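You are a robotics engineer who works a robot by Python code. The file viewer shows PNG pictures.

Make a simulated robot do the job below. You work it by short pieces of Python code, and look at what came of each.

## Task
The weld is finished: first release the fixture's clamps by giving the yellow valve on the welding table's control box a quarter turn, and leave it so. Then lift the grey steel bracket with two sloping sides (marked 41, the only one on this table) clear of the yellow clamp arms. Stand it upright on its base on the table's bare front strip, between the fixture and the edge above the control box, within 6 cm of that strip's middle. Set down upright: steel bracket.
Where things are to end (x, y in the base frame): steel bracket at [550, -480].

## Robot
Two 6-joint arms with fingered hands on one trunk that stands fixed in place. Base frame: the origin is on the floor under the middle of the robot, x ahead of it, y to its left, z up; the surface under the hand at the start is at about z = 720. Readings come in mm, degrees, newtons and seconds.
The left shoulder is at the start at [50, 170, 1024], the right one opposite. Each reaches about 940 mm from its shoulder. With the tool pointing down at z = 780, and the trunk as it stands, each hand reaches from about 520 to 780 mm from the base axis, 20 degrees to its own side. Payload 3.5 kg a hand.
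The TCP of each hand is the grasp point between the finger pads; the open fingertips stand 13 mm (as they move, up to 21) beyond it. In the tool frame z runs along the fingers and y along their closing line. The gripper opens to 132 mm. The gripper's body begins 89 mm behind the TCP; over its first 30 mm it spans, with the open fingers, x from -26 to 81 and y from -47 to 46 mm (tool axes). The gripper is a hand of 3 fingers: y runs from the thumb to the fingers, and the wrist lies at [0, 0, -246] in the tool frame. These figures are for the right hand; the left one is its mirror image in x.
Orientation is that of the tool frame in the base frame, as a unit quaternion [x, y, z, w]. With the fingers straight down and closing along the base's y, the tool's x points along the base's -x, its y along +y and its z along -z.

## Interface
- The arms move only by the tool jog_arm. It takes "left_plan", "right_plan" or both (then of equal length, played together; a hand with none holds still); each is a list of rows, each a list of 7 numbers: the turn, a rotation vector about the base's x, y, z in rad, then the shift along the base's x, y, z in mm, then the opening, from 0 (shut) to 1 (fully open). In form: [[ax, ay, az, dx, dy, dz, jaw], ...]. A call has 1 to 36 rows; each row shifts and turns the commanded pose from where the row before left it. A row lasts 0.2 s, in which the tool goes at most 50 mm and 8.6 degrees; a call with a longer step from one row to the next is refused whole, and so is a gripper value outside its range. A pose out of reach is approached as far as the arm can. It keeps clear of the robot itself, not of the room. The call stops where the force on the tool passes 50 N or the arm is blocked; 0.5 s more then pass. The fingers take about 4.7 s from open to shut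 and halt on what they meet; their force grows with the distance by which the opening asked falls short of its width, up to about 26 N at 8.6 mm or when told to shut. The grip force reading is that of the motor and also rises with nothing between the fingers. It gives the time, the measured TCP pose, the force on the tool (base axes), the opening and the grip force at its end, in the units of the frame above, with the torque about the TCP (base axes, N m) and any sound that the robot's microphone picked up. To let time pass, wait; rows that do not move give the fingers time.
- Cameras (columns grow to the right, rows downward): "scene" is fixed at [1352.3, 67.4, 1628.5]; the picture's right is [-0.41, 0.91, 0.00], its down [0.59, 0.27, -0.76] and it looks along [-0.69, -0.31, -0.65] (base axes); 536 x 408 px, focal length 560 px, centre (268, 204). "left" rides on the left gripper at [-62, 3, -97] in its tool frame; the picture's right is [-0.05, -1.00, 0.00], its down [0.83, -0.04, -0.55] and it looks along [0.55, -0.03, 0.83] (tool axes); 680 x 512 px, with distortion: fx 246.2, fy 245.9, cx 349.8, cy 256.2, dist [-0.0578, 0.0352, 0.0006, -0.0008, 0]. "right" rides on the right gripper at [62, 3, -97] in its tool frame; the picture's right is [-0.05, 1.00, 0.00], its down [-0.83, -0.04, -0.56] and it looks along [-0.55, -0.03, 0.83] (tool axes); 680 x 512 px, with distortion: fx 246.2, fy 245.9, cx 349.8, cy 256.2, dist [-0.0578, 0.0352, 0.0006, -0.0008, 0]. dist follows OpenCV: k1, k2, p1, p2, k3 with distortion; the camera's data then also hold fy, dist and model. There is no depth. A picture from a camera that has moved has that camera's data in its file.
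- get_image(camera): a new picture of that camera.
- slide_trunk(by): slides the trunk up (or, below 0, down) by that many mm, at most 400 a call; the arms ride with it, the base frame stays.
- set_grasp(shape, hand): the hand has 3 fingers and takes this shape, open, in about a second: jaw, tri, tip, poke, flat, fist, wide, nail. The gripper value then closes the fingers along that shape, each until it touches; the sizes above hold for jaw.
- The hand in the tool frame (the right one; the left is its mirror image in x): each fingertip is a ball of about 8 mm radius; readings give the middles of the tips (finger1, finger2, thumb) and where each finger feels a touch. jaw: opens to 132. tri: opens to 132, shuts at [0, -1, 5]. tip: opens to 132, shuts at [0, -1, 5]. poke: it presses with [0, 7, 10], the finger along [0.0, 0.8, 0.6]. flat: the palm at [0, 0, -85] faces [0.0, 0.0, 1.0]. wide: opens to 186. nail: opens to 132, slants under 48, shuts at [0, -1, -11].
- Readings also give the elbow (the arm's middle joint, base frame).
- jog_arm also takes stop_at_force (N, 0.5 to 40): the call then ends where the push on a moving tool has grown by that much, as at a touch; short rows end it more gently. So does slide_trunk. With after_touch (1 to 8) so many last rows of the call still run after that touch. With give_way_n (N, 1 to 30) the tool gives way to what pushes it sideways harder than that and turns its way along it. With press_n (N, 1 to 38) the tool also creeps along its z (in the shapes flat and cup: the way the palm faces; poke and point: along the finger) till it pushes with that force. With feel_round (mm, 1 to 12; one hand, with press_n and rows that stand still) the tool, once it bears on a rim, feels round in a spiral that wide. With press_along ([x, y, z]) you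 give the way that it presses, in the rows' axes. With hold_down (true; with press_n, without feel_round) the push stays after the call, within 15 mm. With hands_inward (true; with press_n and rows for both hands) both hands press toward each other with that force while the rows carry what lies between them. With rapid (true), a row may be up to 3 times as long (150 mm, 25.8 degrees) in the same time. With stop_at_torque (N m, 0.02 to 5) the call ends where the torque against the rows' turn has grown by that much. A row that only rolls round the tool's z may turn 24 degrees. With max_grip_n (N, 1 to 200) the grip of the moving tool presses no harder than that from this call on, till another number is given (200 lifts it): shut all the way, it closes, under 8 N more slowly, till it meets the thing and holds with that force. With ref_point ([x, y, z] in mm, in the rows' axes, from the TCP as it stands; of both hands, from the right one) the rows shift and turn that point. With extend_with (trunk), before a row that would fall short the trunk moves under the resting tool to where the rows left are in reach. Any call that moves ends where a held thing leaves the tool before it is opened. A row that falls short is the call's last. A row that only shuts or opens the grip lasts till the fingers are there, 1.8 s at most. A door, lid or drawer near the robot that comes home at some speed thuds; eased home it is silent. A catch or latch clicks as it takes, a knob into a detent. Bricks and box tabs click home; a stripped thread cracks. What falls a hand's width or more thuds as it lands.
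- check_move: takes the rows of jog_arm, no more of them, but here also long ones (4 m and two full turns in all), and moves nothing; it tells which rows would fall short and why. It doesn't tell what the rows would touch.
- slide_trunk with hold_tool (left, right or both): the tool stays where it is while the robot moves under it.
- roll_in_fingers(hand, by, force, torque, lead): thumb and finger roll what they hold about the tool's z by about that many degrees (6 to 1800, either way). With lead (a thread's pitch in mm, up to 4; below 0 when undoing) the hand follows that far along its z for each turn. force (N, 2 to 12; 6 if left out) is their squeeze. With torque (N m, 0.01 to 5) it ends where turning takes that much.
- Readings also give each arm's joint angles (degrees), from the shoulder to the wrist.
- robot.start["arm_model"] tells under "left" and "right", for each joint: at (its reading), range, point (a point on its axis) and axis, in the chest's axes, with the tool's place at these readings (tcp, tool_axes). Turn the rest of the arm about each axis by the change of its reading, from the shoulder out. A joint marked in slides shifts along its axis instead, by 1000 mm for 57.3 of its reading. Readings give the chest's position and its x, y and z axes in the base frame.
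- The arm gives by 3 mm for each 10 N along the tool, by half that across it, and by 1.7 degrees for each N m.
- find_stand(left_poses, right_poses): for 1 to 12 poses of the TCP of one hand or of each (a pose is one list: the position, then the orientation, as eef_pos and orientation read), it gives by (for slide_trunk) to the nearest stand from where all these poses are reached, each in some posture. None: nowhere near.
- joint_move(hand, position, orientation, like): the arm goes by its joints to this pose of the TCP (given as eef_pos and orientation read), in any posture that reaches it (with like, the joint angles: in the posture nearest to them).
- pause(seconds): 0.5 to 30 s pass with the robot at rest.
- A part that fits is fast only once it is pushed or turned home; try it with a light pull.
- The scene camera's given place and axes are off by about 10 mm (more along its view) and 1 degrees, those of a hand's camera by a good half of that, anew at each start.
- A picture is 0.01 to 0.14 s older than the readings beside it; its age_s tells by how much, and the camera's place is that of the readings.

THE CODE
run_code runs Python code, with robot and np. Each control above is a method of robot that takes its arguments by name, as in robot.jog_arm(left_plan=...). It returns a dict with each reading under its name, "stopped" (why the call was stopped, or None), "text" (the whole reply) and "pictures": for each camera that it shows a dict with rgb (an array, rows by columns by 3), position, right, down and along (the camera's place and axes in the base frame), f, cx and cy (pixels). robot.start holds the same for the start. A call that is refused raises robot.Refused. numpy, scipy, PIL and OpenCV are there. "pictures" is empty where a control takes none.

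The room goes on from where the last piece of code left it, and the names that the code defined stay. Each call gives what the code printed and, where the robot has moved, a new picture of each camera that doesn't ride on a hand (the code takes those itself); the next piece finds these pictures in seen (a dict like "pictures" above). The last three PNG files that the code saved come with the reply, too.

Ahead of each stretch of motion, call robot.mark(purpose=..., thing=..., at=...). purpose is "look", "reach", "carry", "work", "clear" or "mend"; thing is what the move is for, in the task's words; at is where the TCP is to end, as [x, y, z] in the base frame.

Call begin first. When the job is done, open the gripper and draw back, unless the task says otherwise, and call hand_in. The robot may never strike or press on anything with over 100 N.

Request:
begin()

```text
The code runs in /workdir/runs/start0.
time_s: 0.0
left_eef_pos: [558.1, 0.0, 1033.1]
left_orientation: [-0.001, 1.0, -0.001, 0.003]
left_wrist_force: [0.3, 0.1, 0.0]
left_ft_torque: [0.01, 0.03, -0.01]
left_width: 132.0
left_grip_force: 0.2
left_shape: jaw
left_fingertips: [[-12.3, 73.8, 4.9], [11.7, 74.6, 4.8], [0.1, -75.0, 4.0]]
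left_joint angles: [-18.5, 115.5, 0.0, 9.9, 0.0, -115.2, 108.5]
left_elbow: [472.2, 29.6, 1233.8]
right_eef_pos: [382.1, -551.0, 952.7]
right_orientation: [0.0, 1.0, 0.0, 0.0]
right_wrist_force: [-0.1, 0.5, -0.2]
right_ft_torque: [0.04, 0.03, 0.01]
right_width: 132.0
right_grip_force: 0.0
right_shape: jaw
right_fingertips: [[12.2, 74.1, 5.3], [-11.1, 74.0, 5.1], [-0.1, -74.5, 4.0]]
right_joint angles: [48.9, 109.2, 0.0, 6.5, 0.0, -109.2, -138.9]
right_elbow: [319.0, -478.4, 1167.2]
trunk travel left (down, up): [-509.0, 201.0]
chest position: [-0.3, -1.2, 1023.2]
chest axes: [[1.0, 0.0, 0.0], [0.0, 1.0, 0.0006], [0.0, -0.0006, 1.0]]
at 0 s; pictures: scene
```

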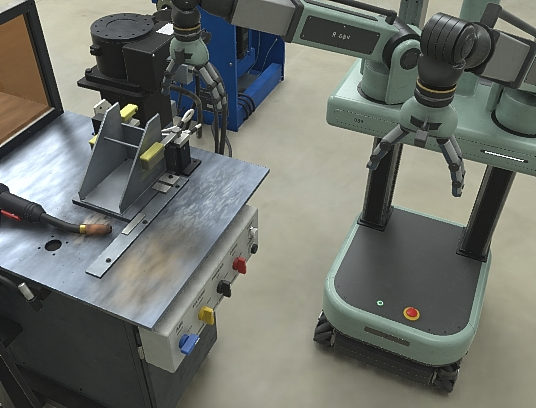

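```python
import cv2, json
from PIL import Image
print({k:(v if k not in('pictures',) else list(v)) for k,v in robot.start.items() if k not in ('text',)})
def save(img,name,scale=1,crop=None):
    a=img
    if crop: a=a[crop[1]:crop[3],crop[0]:crop[2]]
    im=Image.fromarray(np.asarray(a).astype(np.uint8))
    if scale!=1: im=im.resize((int(im.width*scale),int(im.height*scale)),Image.LANCZOS)
    im.save(name)
S=robot.get_image(camera='scene')['pictures']['scene']
R=robot.get_image(camera='right')['pictures']['right']
L=robot.get_image(camera='left')['pictures']['left']
for p in (S,R,L): print({k:v for k,v in p.items() if k!='rgb'})
save(S['rgb'],'s.png',2.5);save(R['rgb'],'r.png',2);save(L['rgb'],'l.png',2)
```

```text
{'stopped': None, 'time_s': 0.0, 'left_eef_pos': [558.1, 0.0, 1033.1], 'left_orientation': [-0.001, 1.0, -0.001, 0.003], 'left_wrist_force': [0.3, 0.1, 0.0], 'left_ft_torque': [0.01, 0.03, -0.01], 'left_width': 132.0, 'left_grip_force': 0.2, 'left_shape': 'jaw', 'left_fingertips': [[-12.3, 73.8, 4.9], [11.7, 74.6, 4.8], [0.1, -75.0, 4.0]], 'left_joint angles': [-18.5, 115.5, 0.0, 9.9, 0.0, -115.2, 108.5], 'left_elbow': [472.2, 29.6, 1233.8], 'right_eef_pos': [382.1, -551.0, 952.7], 'right_orientation': [0.0, 1.0, 0.0, 0.0], 'right_wrist_force': [-0.1, 0.5, -0.2], 'right_ft_torque': [0.04, 0.03, 0.01], 'right_width': 132.0, 'right_grip_force': 0.0, 'right_shape': 'jaw', 'right_fingertips': [[12.2, 74.1, 5.3], [-11.1, 74.0, 5.1], [-0.1, -74.5, 4.0]], 'right_joint angles': [48.9, 109.2, 0.0, 6.5, 0.0, -109.2, -138.9], 'right_elbow': [319.0, -478.4, 1167.2], 'trunk travel left (down, up)': [-509.0, 201.0], 'chest position': [-0.3, -1.2, 1023.2], 'chest axes': [[1.0, 0.0, 0.0], [0.0, 1.0, 0.0006], [0.0, -0.0006, 1.0]], 'pictures': ['scene', 'right', 'left'],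 'arm_model': {'left': {'at': [-18.53, 115.51, 0.01, 9.89, 0.0, -115.17, 108.53], 'range': [[-107.0, 107.0], [38.0, 138.0], [0.0, 0.0], [0.0, 16.0], [-164.0, 164.0], [-115.0, 115.0], [-172.0, 172.0]], 'point': [[50.0, 170.6, -129.4], [50.0, 170.6, 0.6], [306.7, 84.7, 129.8], [471.6, 29.5, 212.8], [471.6, 29.5, 212.8], [557.1, 0.8, 255.9], [557.5, 0.7, 190.9]], 'axis': [[0.0, 0.0006, 1.0], [-0.3178, -0.9481, 0.0006], [0.0, 0.0, 0.0], [0.8557, -0.2866, 0.4308], [-0.8557, 0.2866, -0.4308], [-0.3178, -0.9482, 0.0006], [-0.0056, 0.0025, 1.0]], 'slides': [False, False, False, True, False, False, False], 'tcp': [558.5, 0.2, 9.6], 'tool_axes': [[-1.0, 0.0, -0.0056], [0.0, 1.0, -0.0025], [0.0056, -0.0025, -1.0]]}, 'right': {'at': [48.95, 109.17, 0.0, 6.51, 0.0, -109.17, -138.95], 'range': [[-107.0, 107.0], [38.0, 138.0], [0.0, 0.0], [0.0, 16.0], [-164.0, 164.0], [-115.0, 115.0], [-172.0, 172.0]], 'point': [[50.0, -169.4, -129.2], [50.0, -169.4, 0.8], [236.1, -383.0, 99.4], [319.0, -478.2, 143.4], [319.0, -478.2, 143.4], [381.1, -549.4, 176.3], [381.1, -549.4, 111.3]], 'axis': [[0.0, -0.0006, -1.0], [-0.7541, -0.6567, 0.0004], [0.0, 0.0, 0.0], [0.6203, -0.7121, 0.3288], [0.6203, -0.7121, 0.3288], [-0.7541, -0.6567, 0.0005], [0.0, -0.0007, -1.0]], 'slides': [False, False, False, True, False, False, False], 'tcp': [381.1, -549.6, -70.1], 'tool_axes': [[-1.0, 0.0, 0.0], [0.0, 1.0, -0.0007], [0.0, -0.0007, -1.0]]}}}
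{'position': array([1352.3,   67.4, 1628.5]), 'right': array([-0.4113,  0.9115,  0.    ]), 'down': array([ 0.5905,  0.2664, -0.7618]), 'along': array([-0.6944, -0.3133, -0.6478]), 'f': 560.5, 'cx': 268.0, 'cy': 204.0, 'age_s': 0.075}
{'position': array([ 319.5, -548. , 1049.6]), 'right': array([ 5.300e-02,  9.986e-01, -4.000e-04]), 'down': array([ 0.8304, -0.0438,  0.5554]), 'along': array([ 0.5547, -0.0297, -0.8315]), 'f': 246.2, 'cx': 349.8, 'cy': 256.2, 'fy': 245.9, 'dist': array([-0.0578,  0.0352,  0.0006, -0.0008,  0.    ]), 'model': 'radial', 'age_s': 0.032}
{'position': array([ 621.2,    1.6, 1129.7]), 'right': array([ 5.230e-02, -9.986e-01,  6.000e-04]), 'down': array([-0.834 , -0.0434,  0.5501]), 'along': array([-0.5494, -0.0294, -0.835 ]), 'f': 246.2, 'cx': 349.8, 'cy': 256.2, 'fy': 245.9, 'dist': array([-0.0578,  0.0352,  0.0006, -0.0008,  0.    ]), 'model': 'radial', 'age_s': 0.036}
at 0 s; pictures: s.png, r.png, l.png
```

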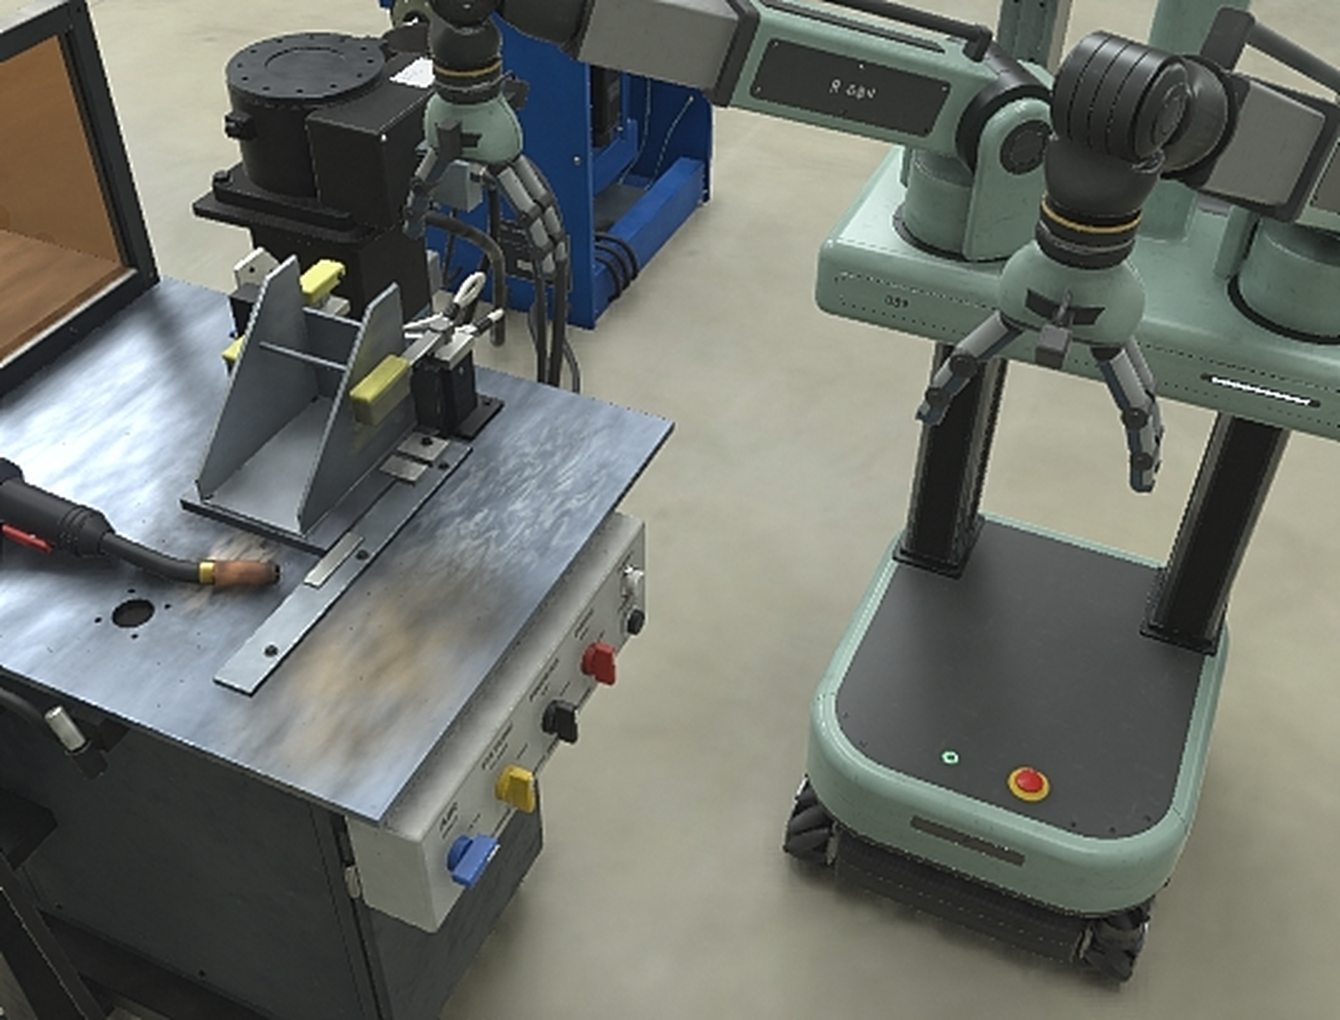

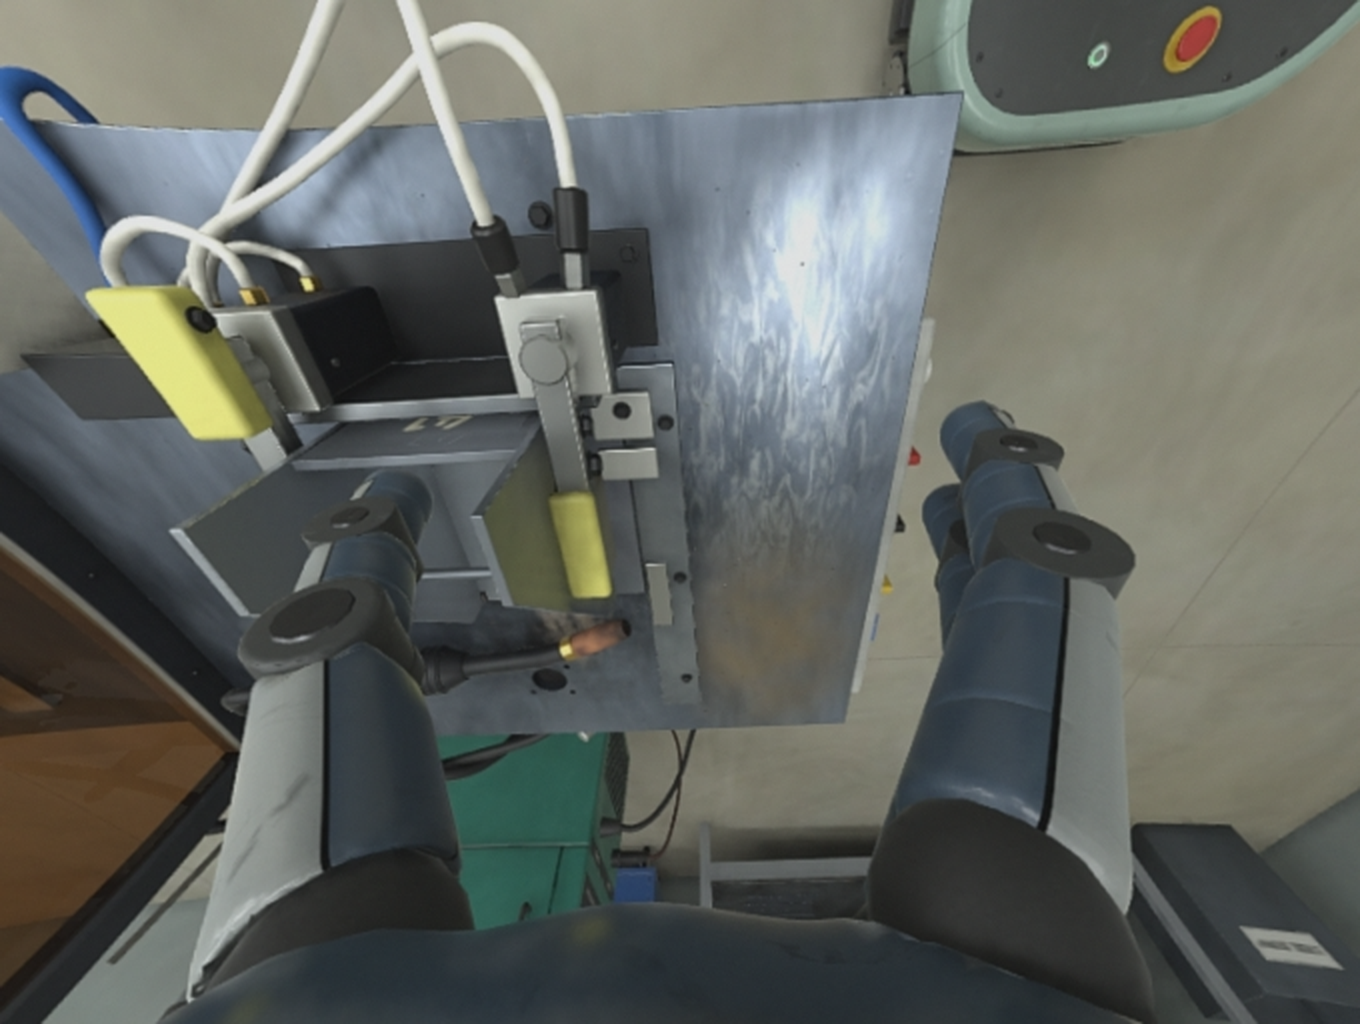

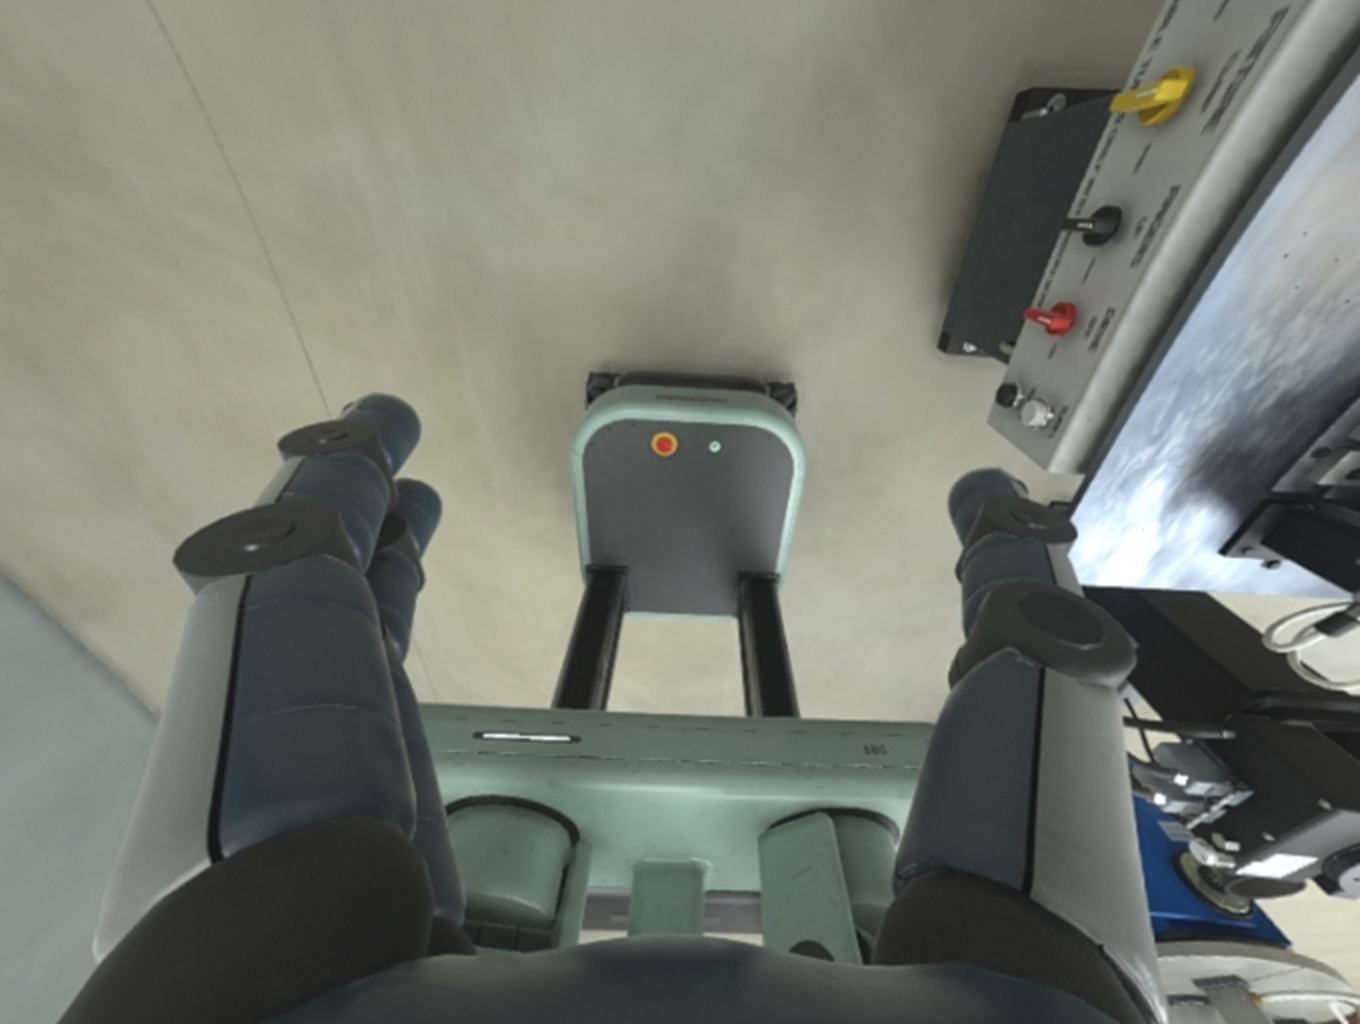

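```python
from scipy.spatial.transform import Rotation as Rot
def ray(p,u,v):
    if 'dist' in p:
        K=np.array([[p['f'],0,p['cx']],[0,p['fy'],p['cy']],[0,0,1]])
        x,y=cv2.undistortPointsIter(np.array([[[u,v]]],float),K,np.array(p['dist']),None,None,(3,100,1e-9))[0,0]
    else: x,y=(u-p['cx'])/p['f'],(v-p['cy'])/p['f']
    d=p['along']+x*p['right']+y*p['down']
    return np.array(p['position'],float),d/np.linalg.norm(d)
def proj(p,X):
    d=np.array(X,float)-p['position']
    c=np.array([d@p['right'],d@p['down'],d@p['along']])
    if 'dist' in p:
        K=np.array([[p['f'],0,p['cx']],[0,p['fy'],p['cy']],[0,0,1]])
        return cv2.projectPoints(c.reshape(1,1,3),np.zeros(3),np.zeros(3),K,np.array(p['dist']))[0][0,0]
    return np.array([p['cx']+p['f']*c[0]/c[2],p['cy']+p['f']*c[1]/c[2]])
def tri(*obs):
    A=np.zeros((3,3));b=np.zeros(3);rs=[ray(*o) for o in obs]
    for o,d in rs:
        M=np.eye(3)-np.outer(d,d);A+=M;b+=M@o
    X=np.linalg.solve(A,b)
    return X.round(1),[round(float(np.linalg.norm(np.cross(X-o,d))),1) for o,d in rs]
def onz(p,u,v,z):
    o,d=ray(p,u,v);return (o+d*(z-o[2])/d[2]).round(1)
def zoom(p,name,box,sc,step=10):
    a=np.ascontiguousarray(p['rgb'][box[1]:box[3],box[0]:box[2]]).astype(np.uint8)
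    a=cv2.resize(a,None,fx=sc,fy=sc,interpolation=cv2.INTER_CUBIC)
    for x in range((box[0]//step+1)*step,box[2],step):
        X=int((x-box[0]+.5)*sc);cv2.line(a,(X,0),(X,8),(255,0,255),1);cv2.putText(a,str(x),(X-12,20),0,0.38,(255,0,255),1)
    for y in range((box[1]//step+1)*step,box[3],step):
        Y=int((y-box[1]+.5)*sc);cv2.line(a,(0,Y),(8,Y),(255,0,255),1);cv2.putText(a,str(y),(10,Y+4),0,0.38,(255,0,255),1)
    Image.fromarray(a).save(name)
zoom(S,'a.png',(140,190,280,380),7)
zoom(L,'b.png',(480,0,680,250),6)
zoom(S,'c.png',(60,85,220,240),8)
```

```text
at 0 s; pictures: a.png, b.png, c.png
```

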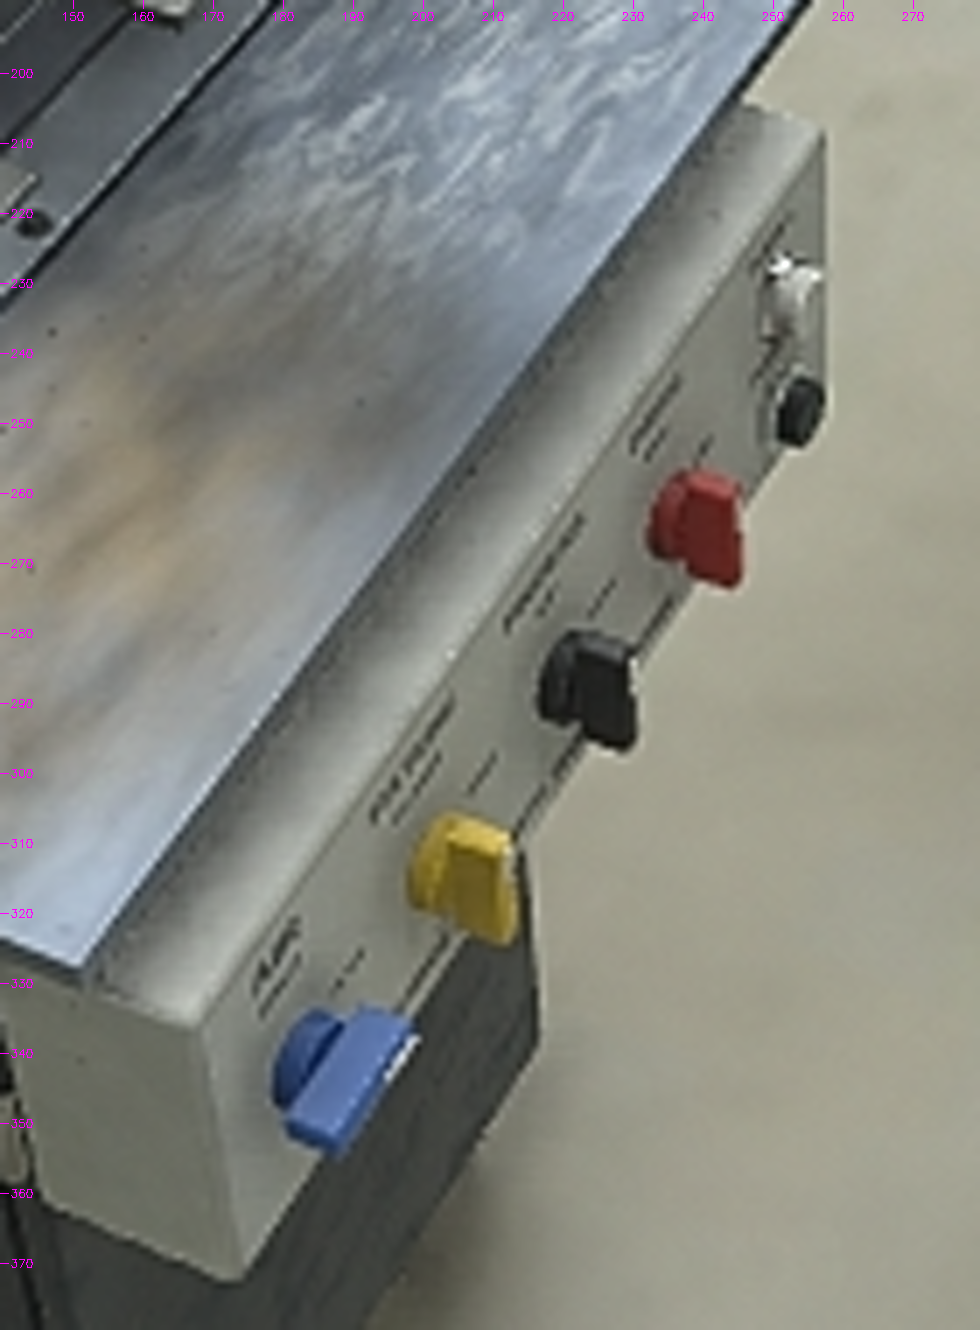

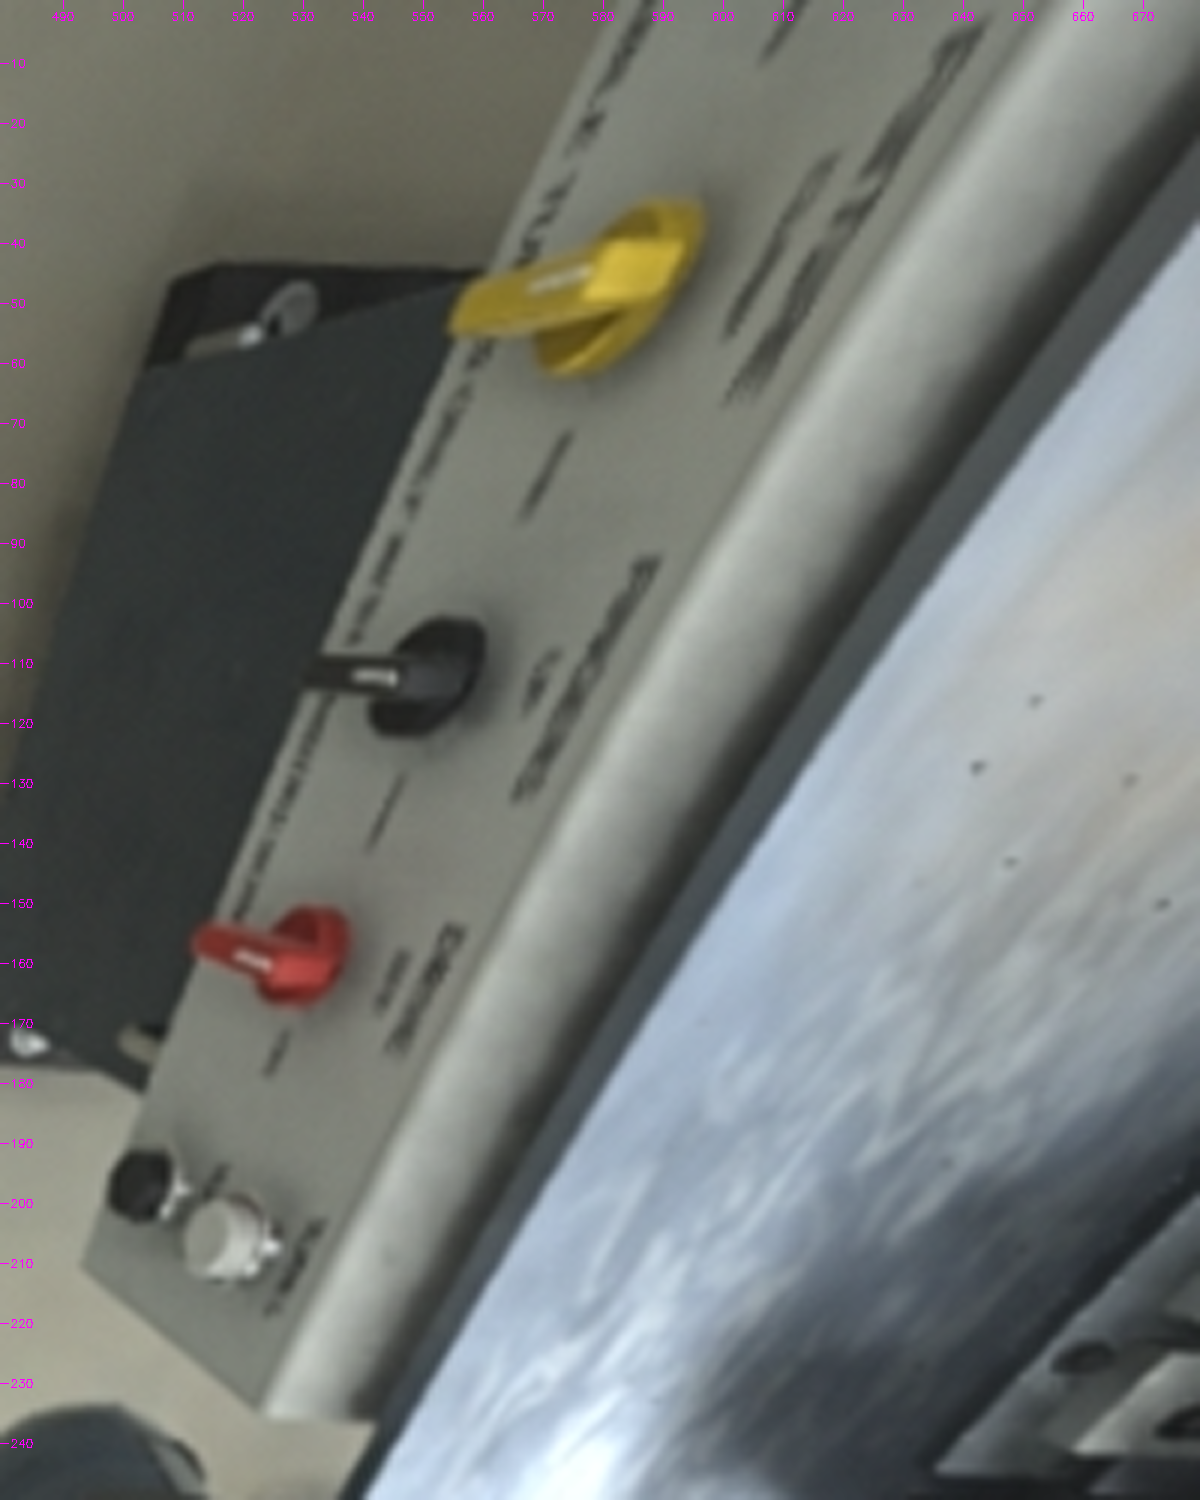

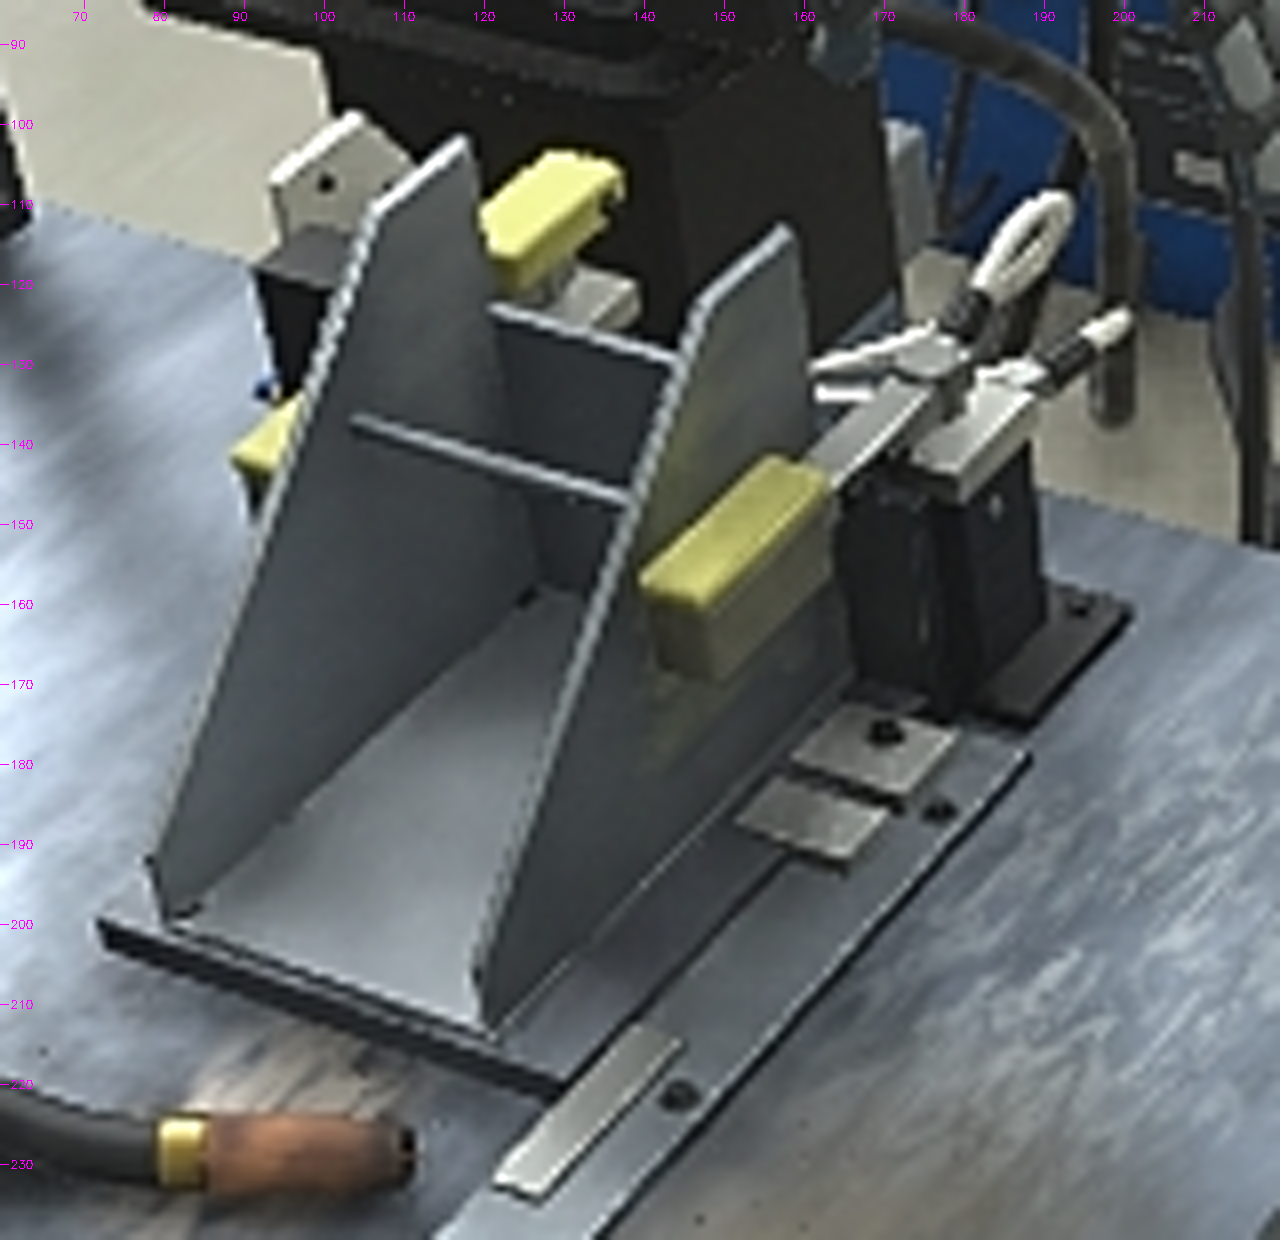

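```python
zoom(R,'a.png',(30,100,370,350),4,20)
zoom(R,'b.png',(400,140,490,380),6)
im=np.rot90(L['rgb'][0:230,490:680],1)
save(im,'c.png',6)
print('table corner near', tri((S,269.5,169),(R,481,46.5)))
print('table corner far', tri((S,151,327.5),(R,422.5,360.5)))
print('yellow top outer', tri((S,212,309.5),(L,578,45)))
print('yellow bottom outer', tri((S,212.5,323.5),(L,555.5,51.5)))
print('red top outer', tri((S,244.5,259.5),(L,525.5,161)))
print('black top outer', tri((S,229.5,283),(L,546.5,112.5)))
print('box corner top', tri((S,257,208.5),(L,523.5,235.5),(R,467,159.5)))
print('box corner bottom', tri((S,257.5,248),(L,493,210.5)))
print('estop', tri((S,411.5,312),(L,332,222),(R,598,19)))
print('green', tri((S,380,303),(L,357.5,223.5),(R,549.5,27.5)))
```

```text
table corner near (array([ 283.3, -416.1,  747.6]), [5.6, 5.6])
table corner far (array([ 823.8, -417.2,  729.9]), [5.5, 5.5])
yellow top outer (array([ 697.6, -349.7,  658.6]), [16.3, 16.3])
yellow bottom outer (array([ 698.3, -351.5,  611.2]), [15.7, 15.7])
red top outer (array([ 534. , -352.3,  656.4]), [16.9, 16.9])
black top outer (array([ 614.2, -350.8,  657.7]), [16.2, 16.2])
box corner top (array([ 398. , -386.8,  696. ]), [15.8, 16.4, 5.2])
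box corner bottom (array([ 394.2, -387.6,  557.1]), [13.5, 13.5])
estop (array([211.8,  28.8, 288. ]), [15.8, 18.8, 11.8])
green (array([210.7, -67. , 283.1]), [14.5, 17.6, 11.2])
at 0 s; pictures: a.png, b.png, c.png
```

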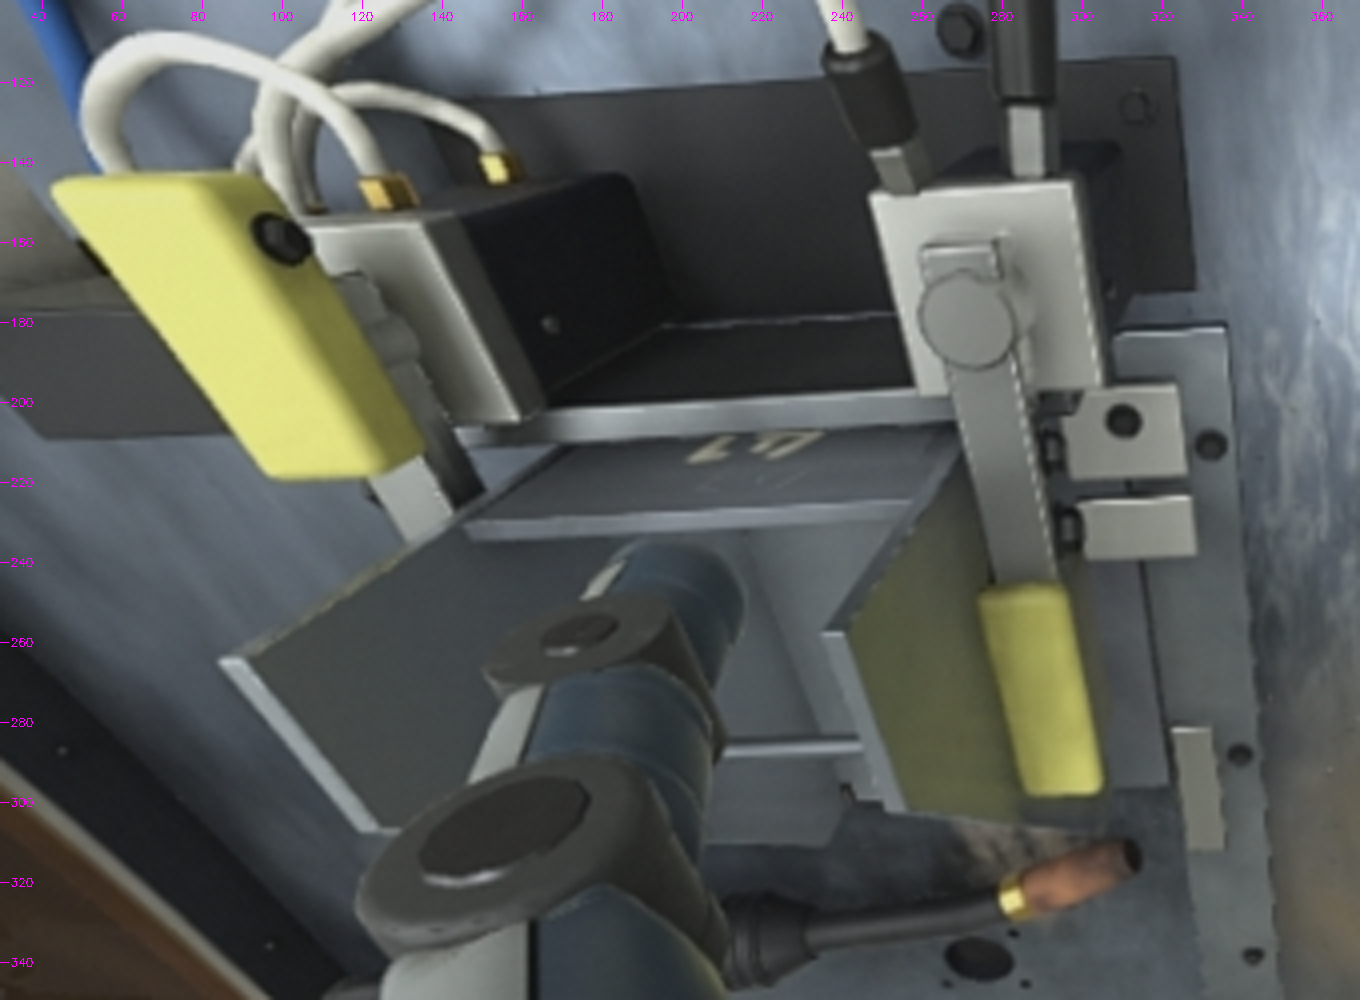

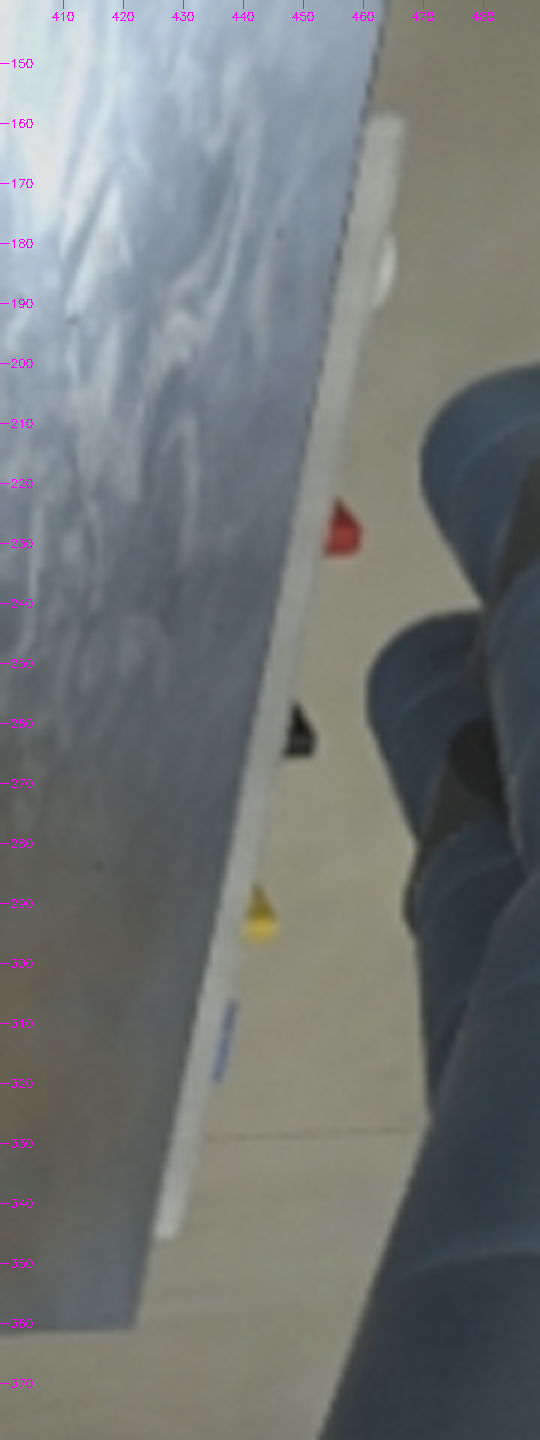

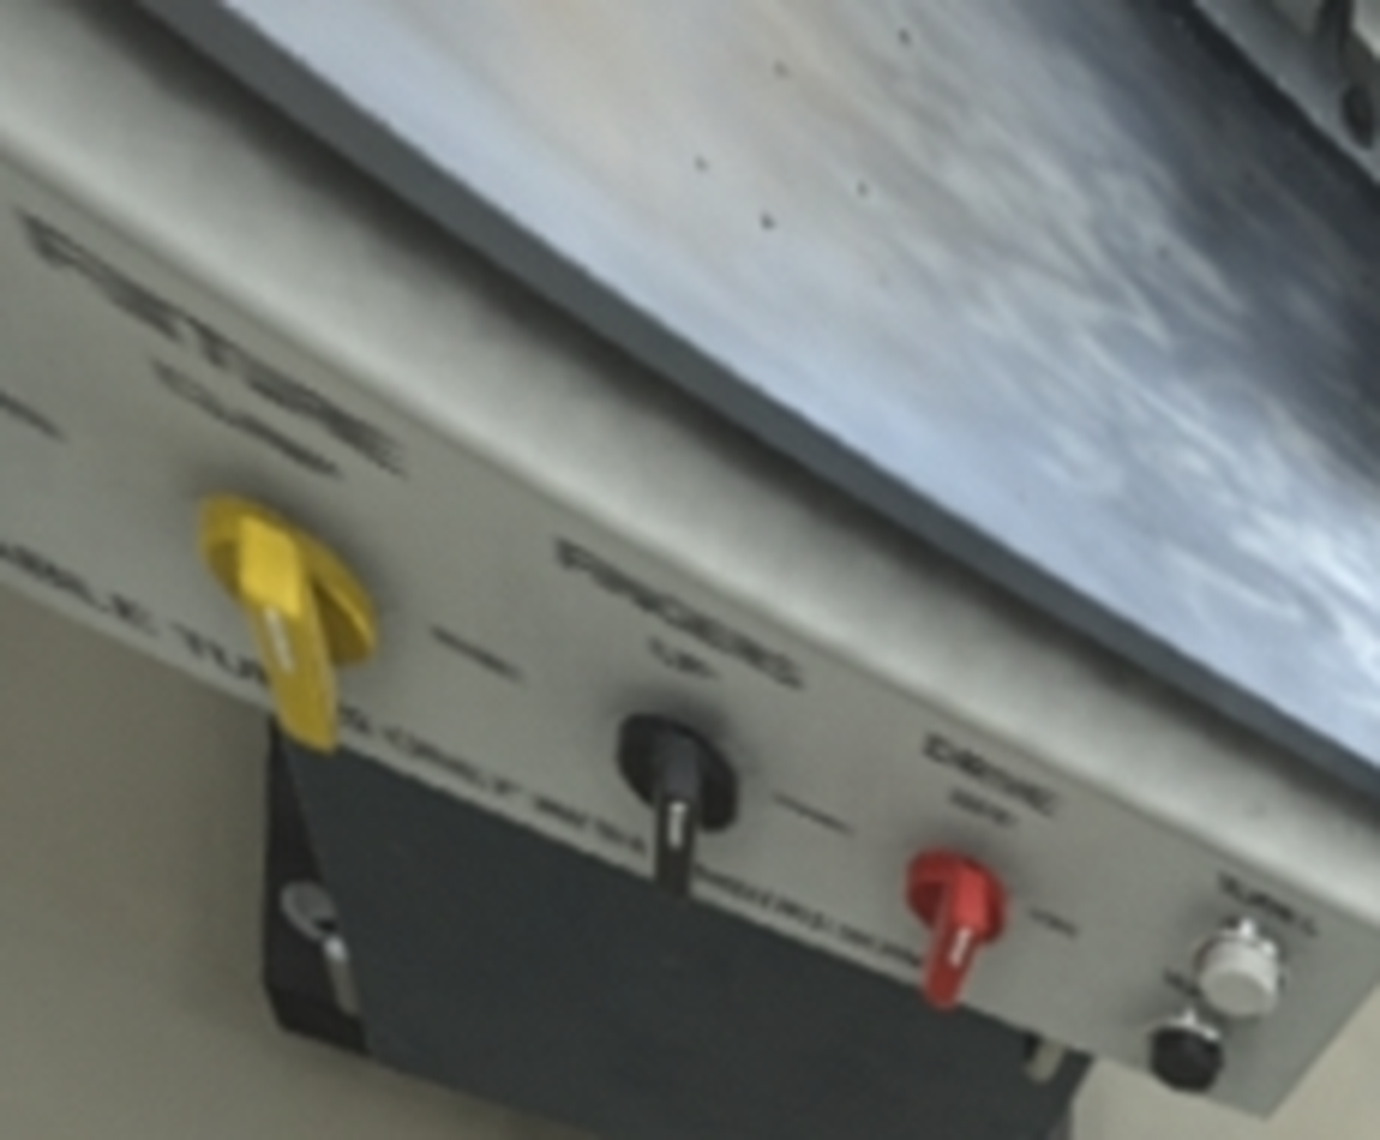

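```python
st=robot.start
def tips(r,h):
    Rm=Rot.from_quat(r[h+'_orientation']).as_matrix()
    return np.array(r[h+'_eef_pos'])+np.array(r[h+'_fingertips'])@Rm.T
for h,P in (('left',L),('right',R)):
    for t in tips(st,h): print(h,t.round(1),proj(S,t).round(1),proj(P,t).round(1))
zoom(S,'a.png',(350,90,490,340),6)
zoom(S,'b.png',(150,30,290,190),8)
zoom(L,'c.png',(520,170,680,320),8)
```

```text
left [ 570.3   73.8 1028.1] [465.4 202.4] [186.3 220.2]
left [ 546.3   74.6 1028.1] [468.2 194.1] [199.4 262.9]
left [ 558.2  -75.  1029.2] [380.1 175.3] [496.3 257.5]
right [ 369.9 -476.9  947.4] [228.1 114.7] [510.1 217.1]
right [ 393.2 -477.   947.6] [223.4 119.5] [496.2 259.1]
right [ 382.2 -625.5  948.7] [170.1 103.1] [201.4 255.1]
at 0 s; pictures: a.png, b.png, c.png
```

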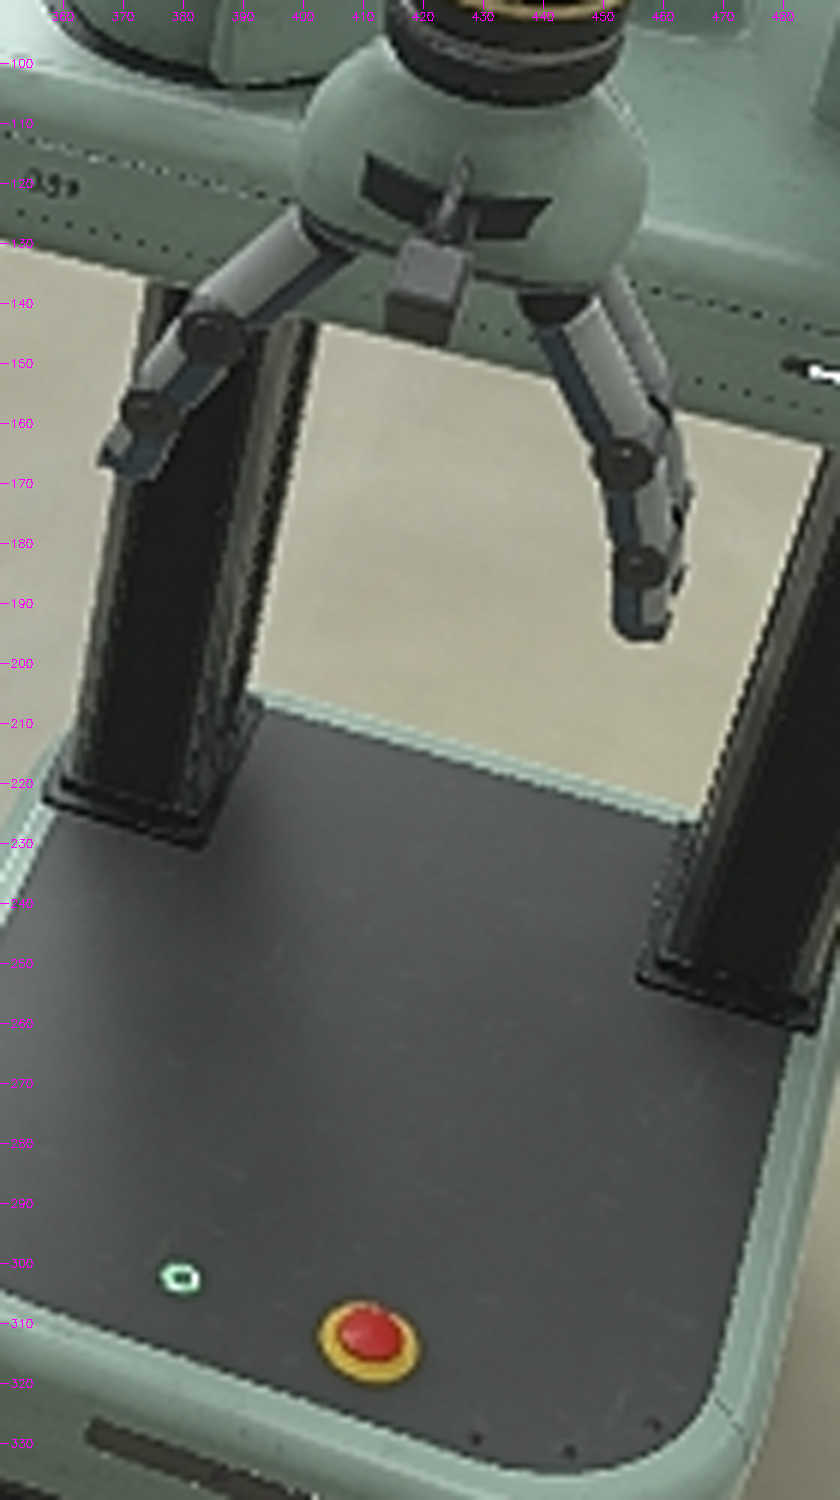

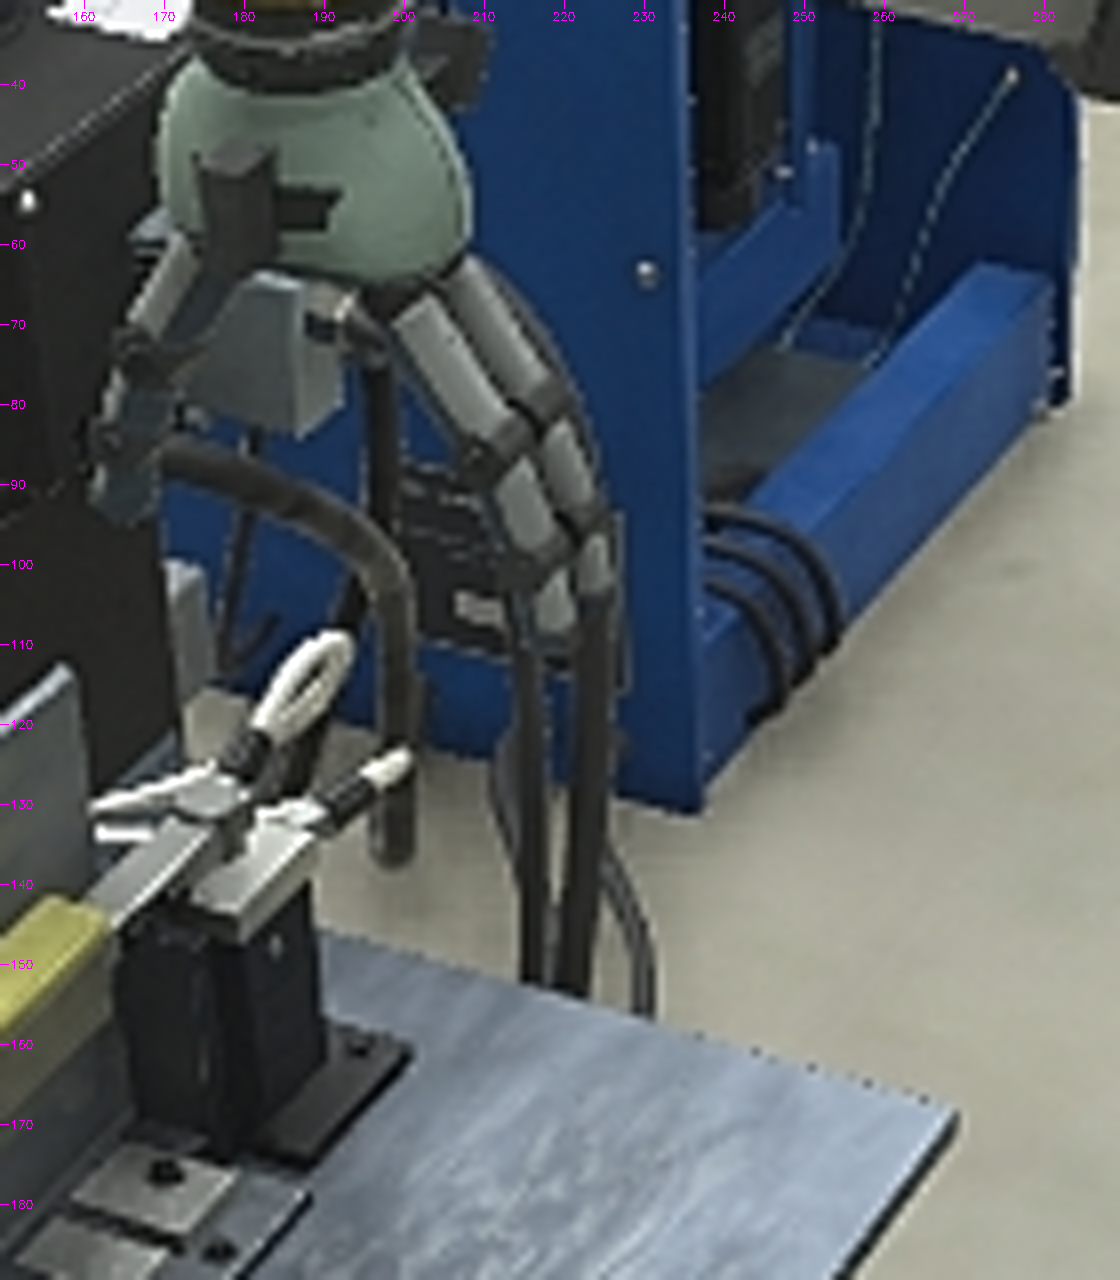

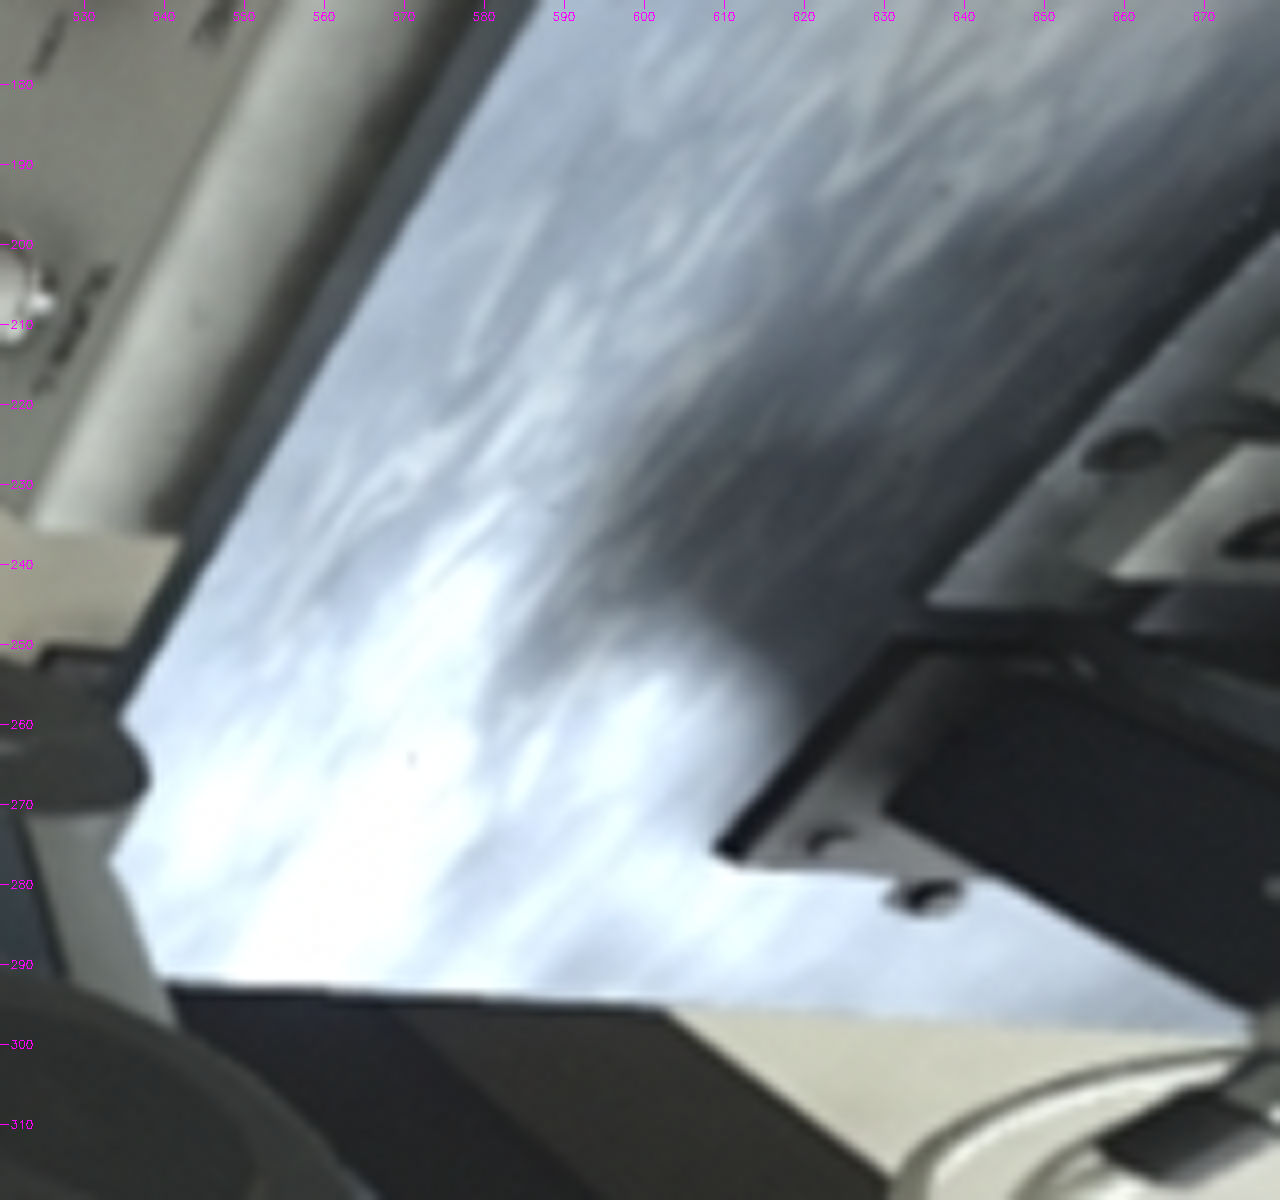

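```python
zoom(R,'a.png',(230,90,450,380),5,20)
zoom(L,'b.png',(150,170,540,320),4,20)
zoom(S,'c.png',(20,170,200,340),7)
```

```text
at 0 s; pictures: a.png, b.png, c.png
```

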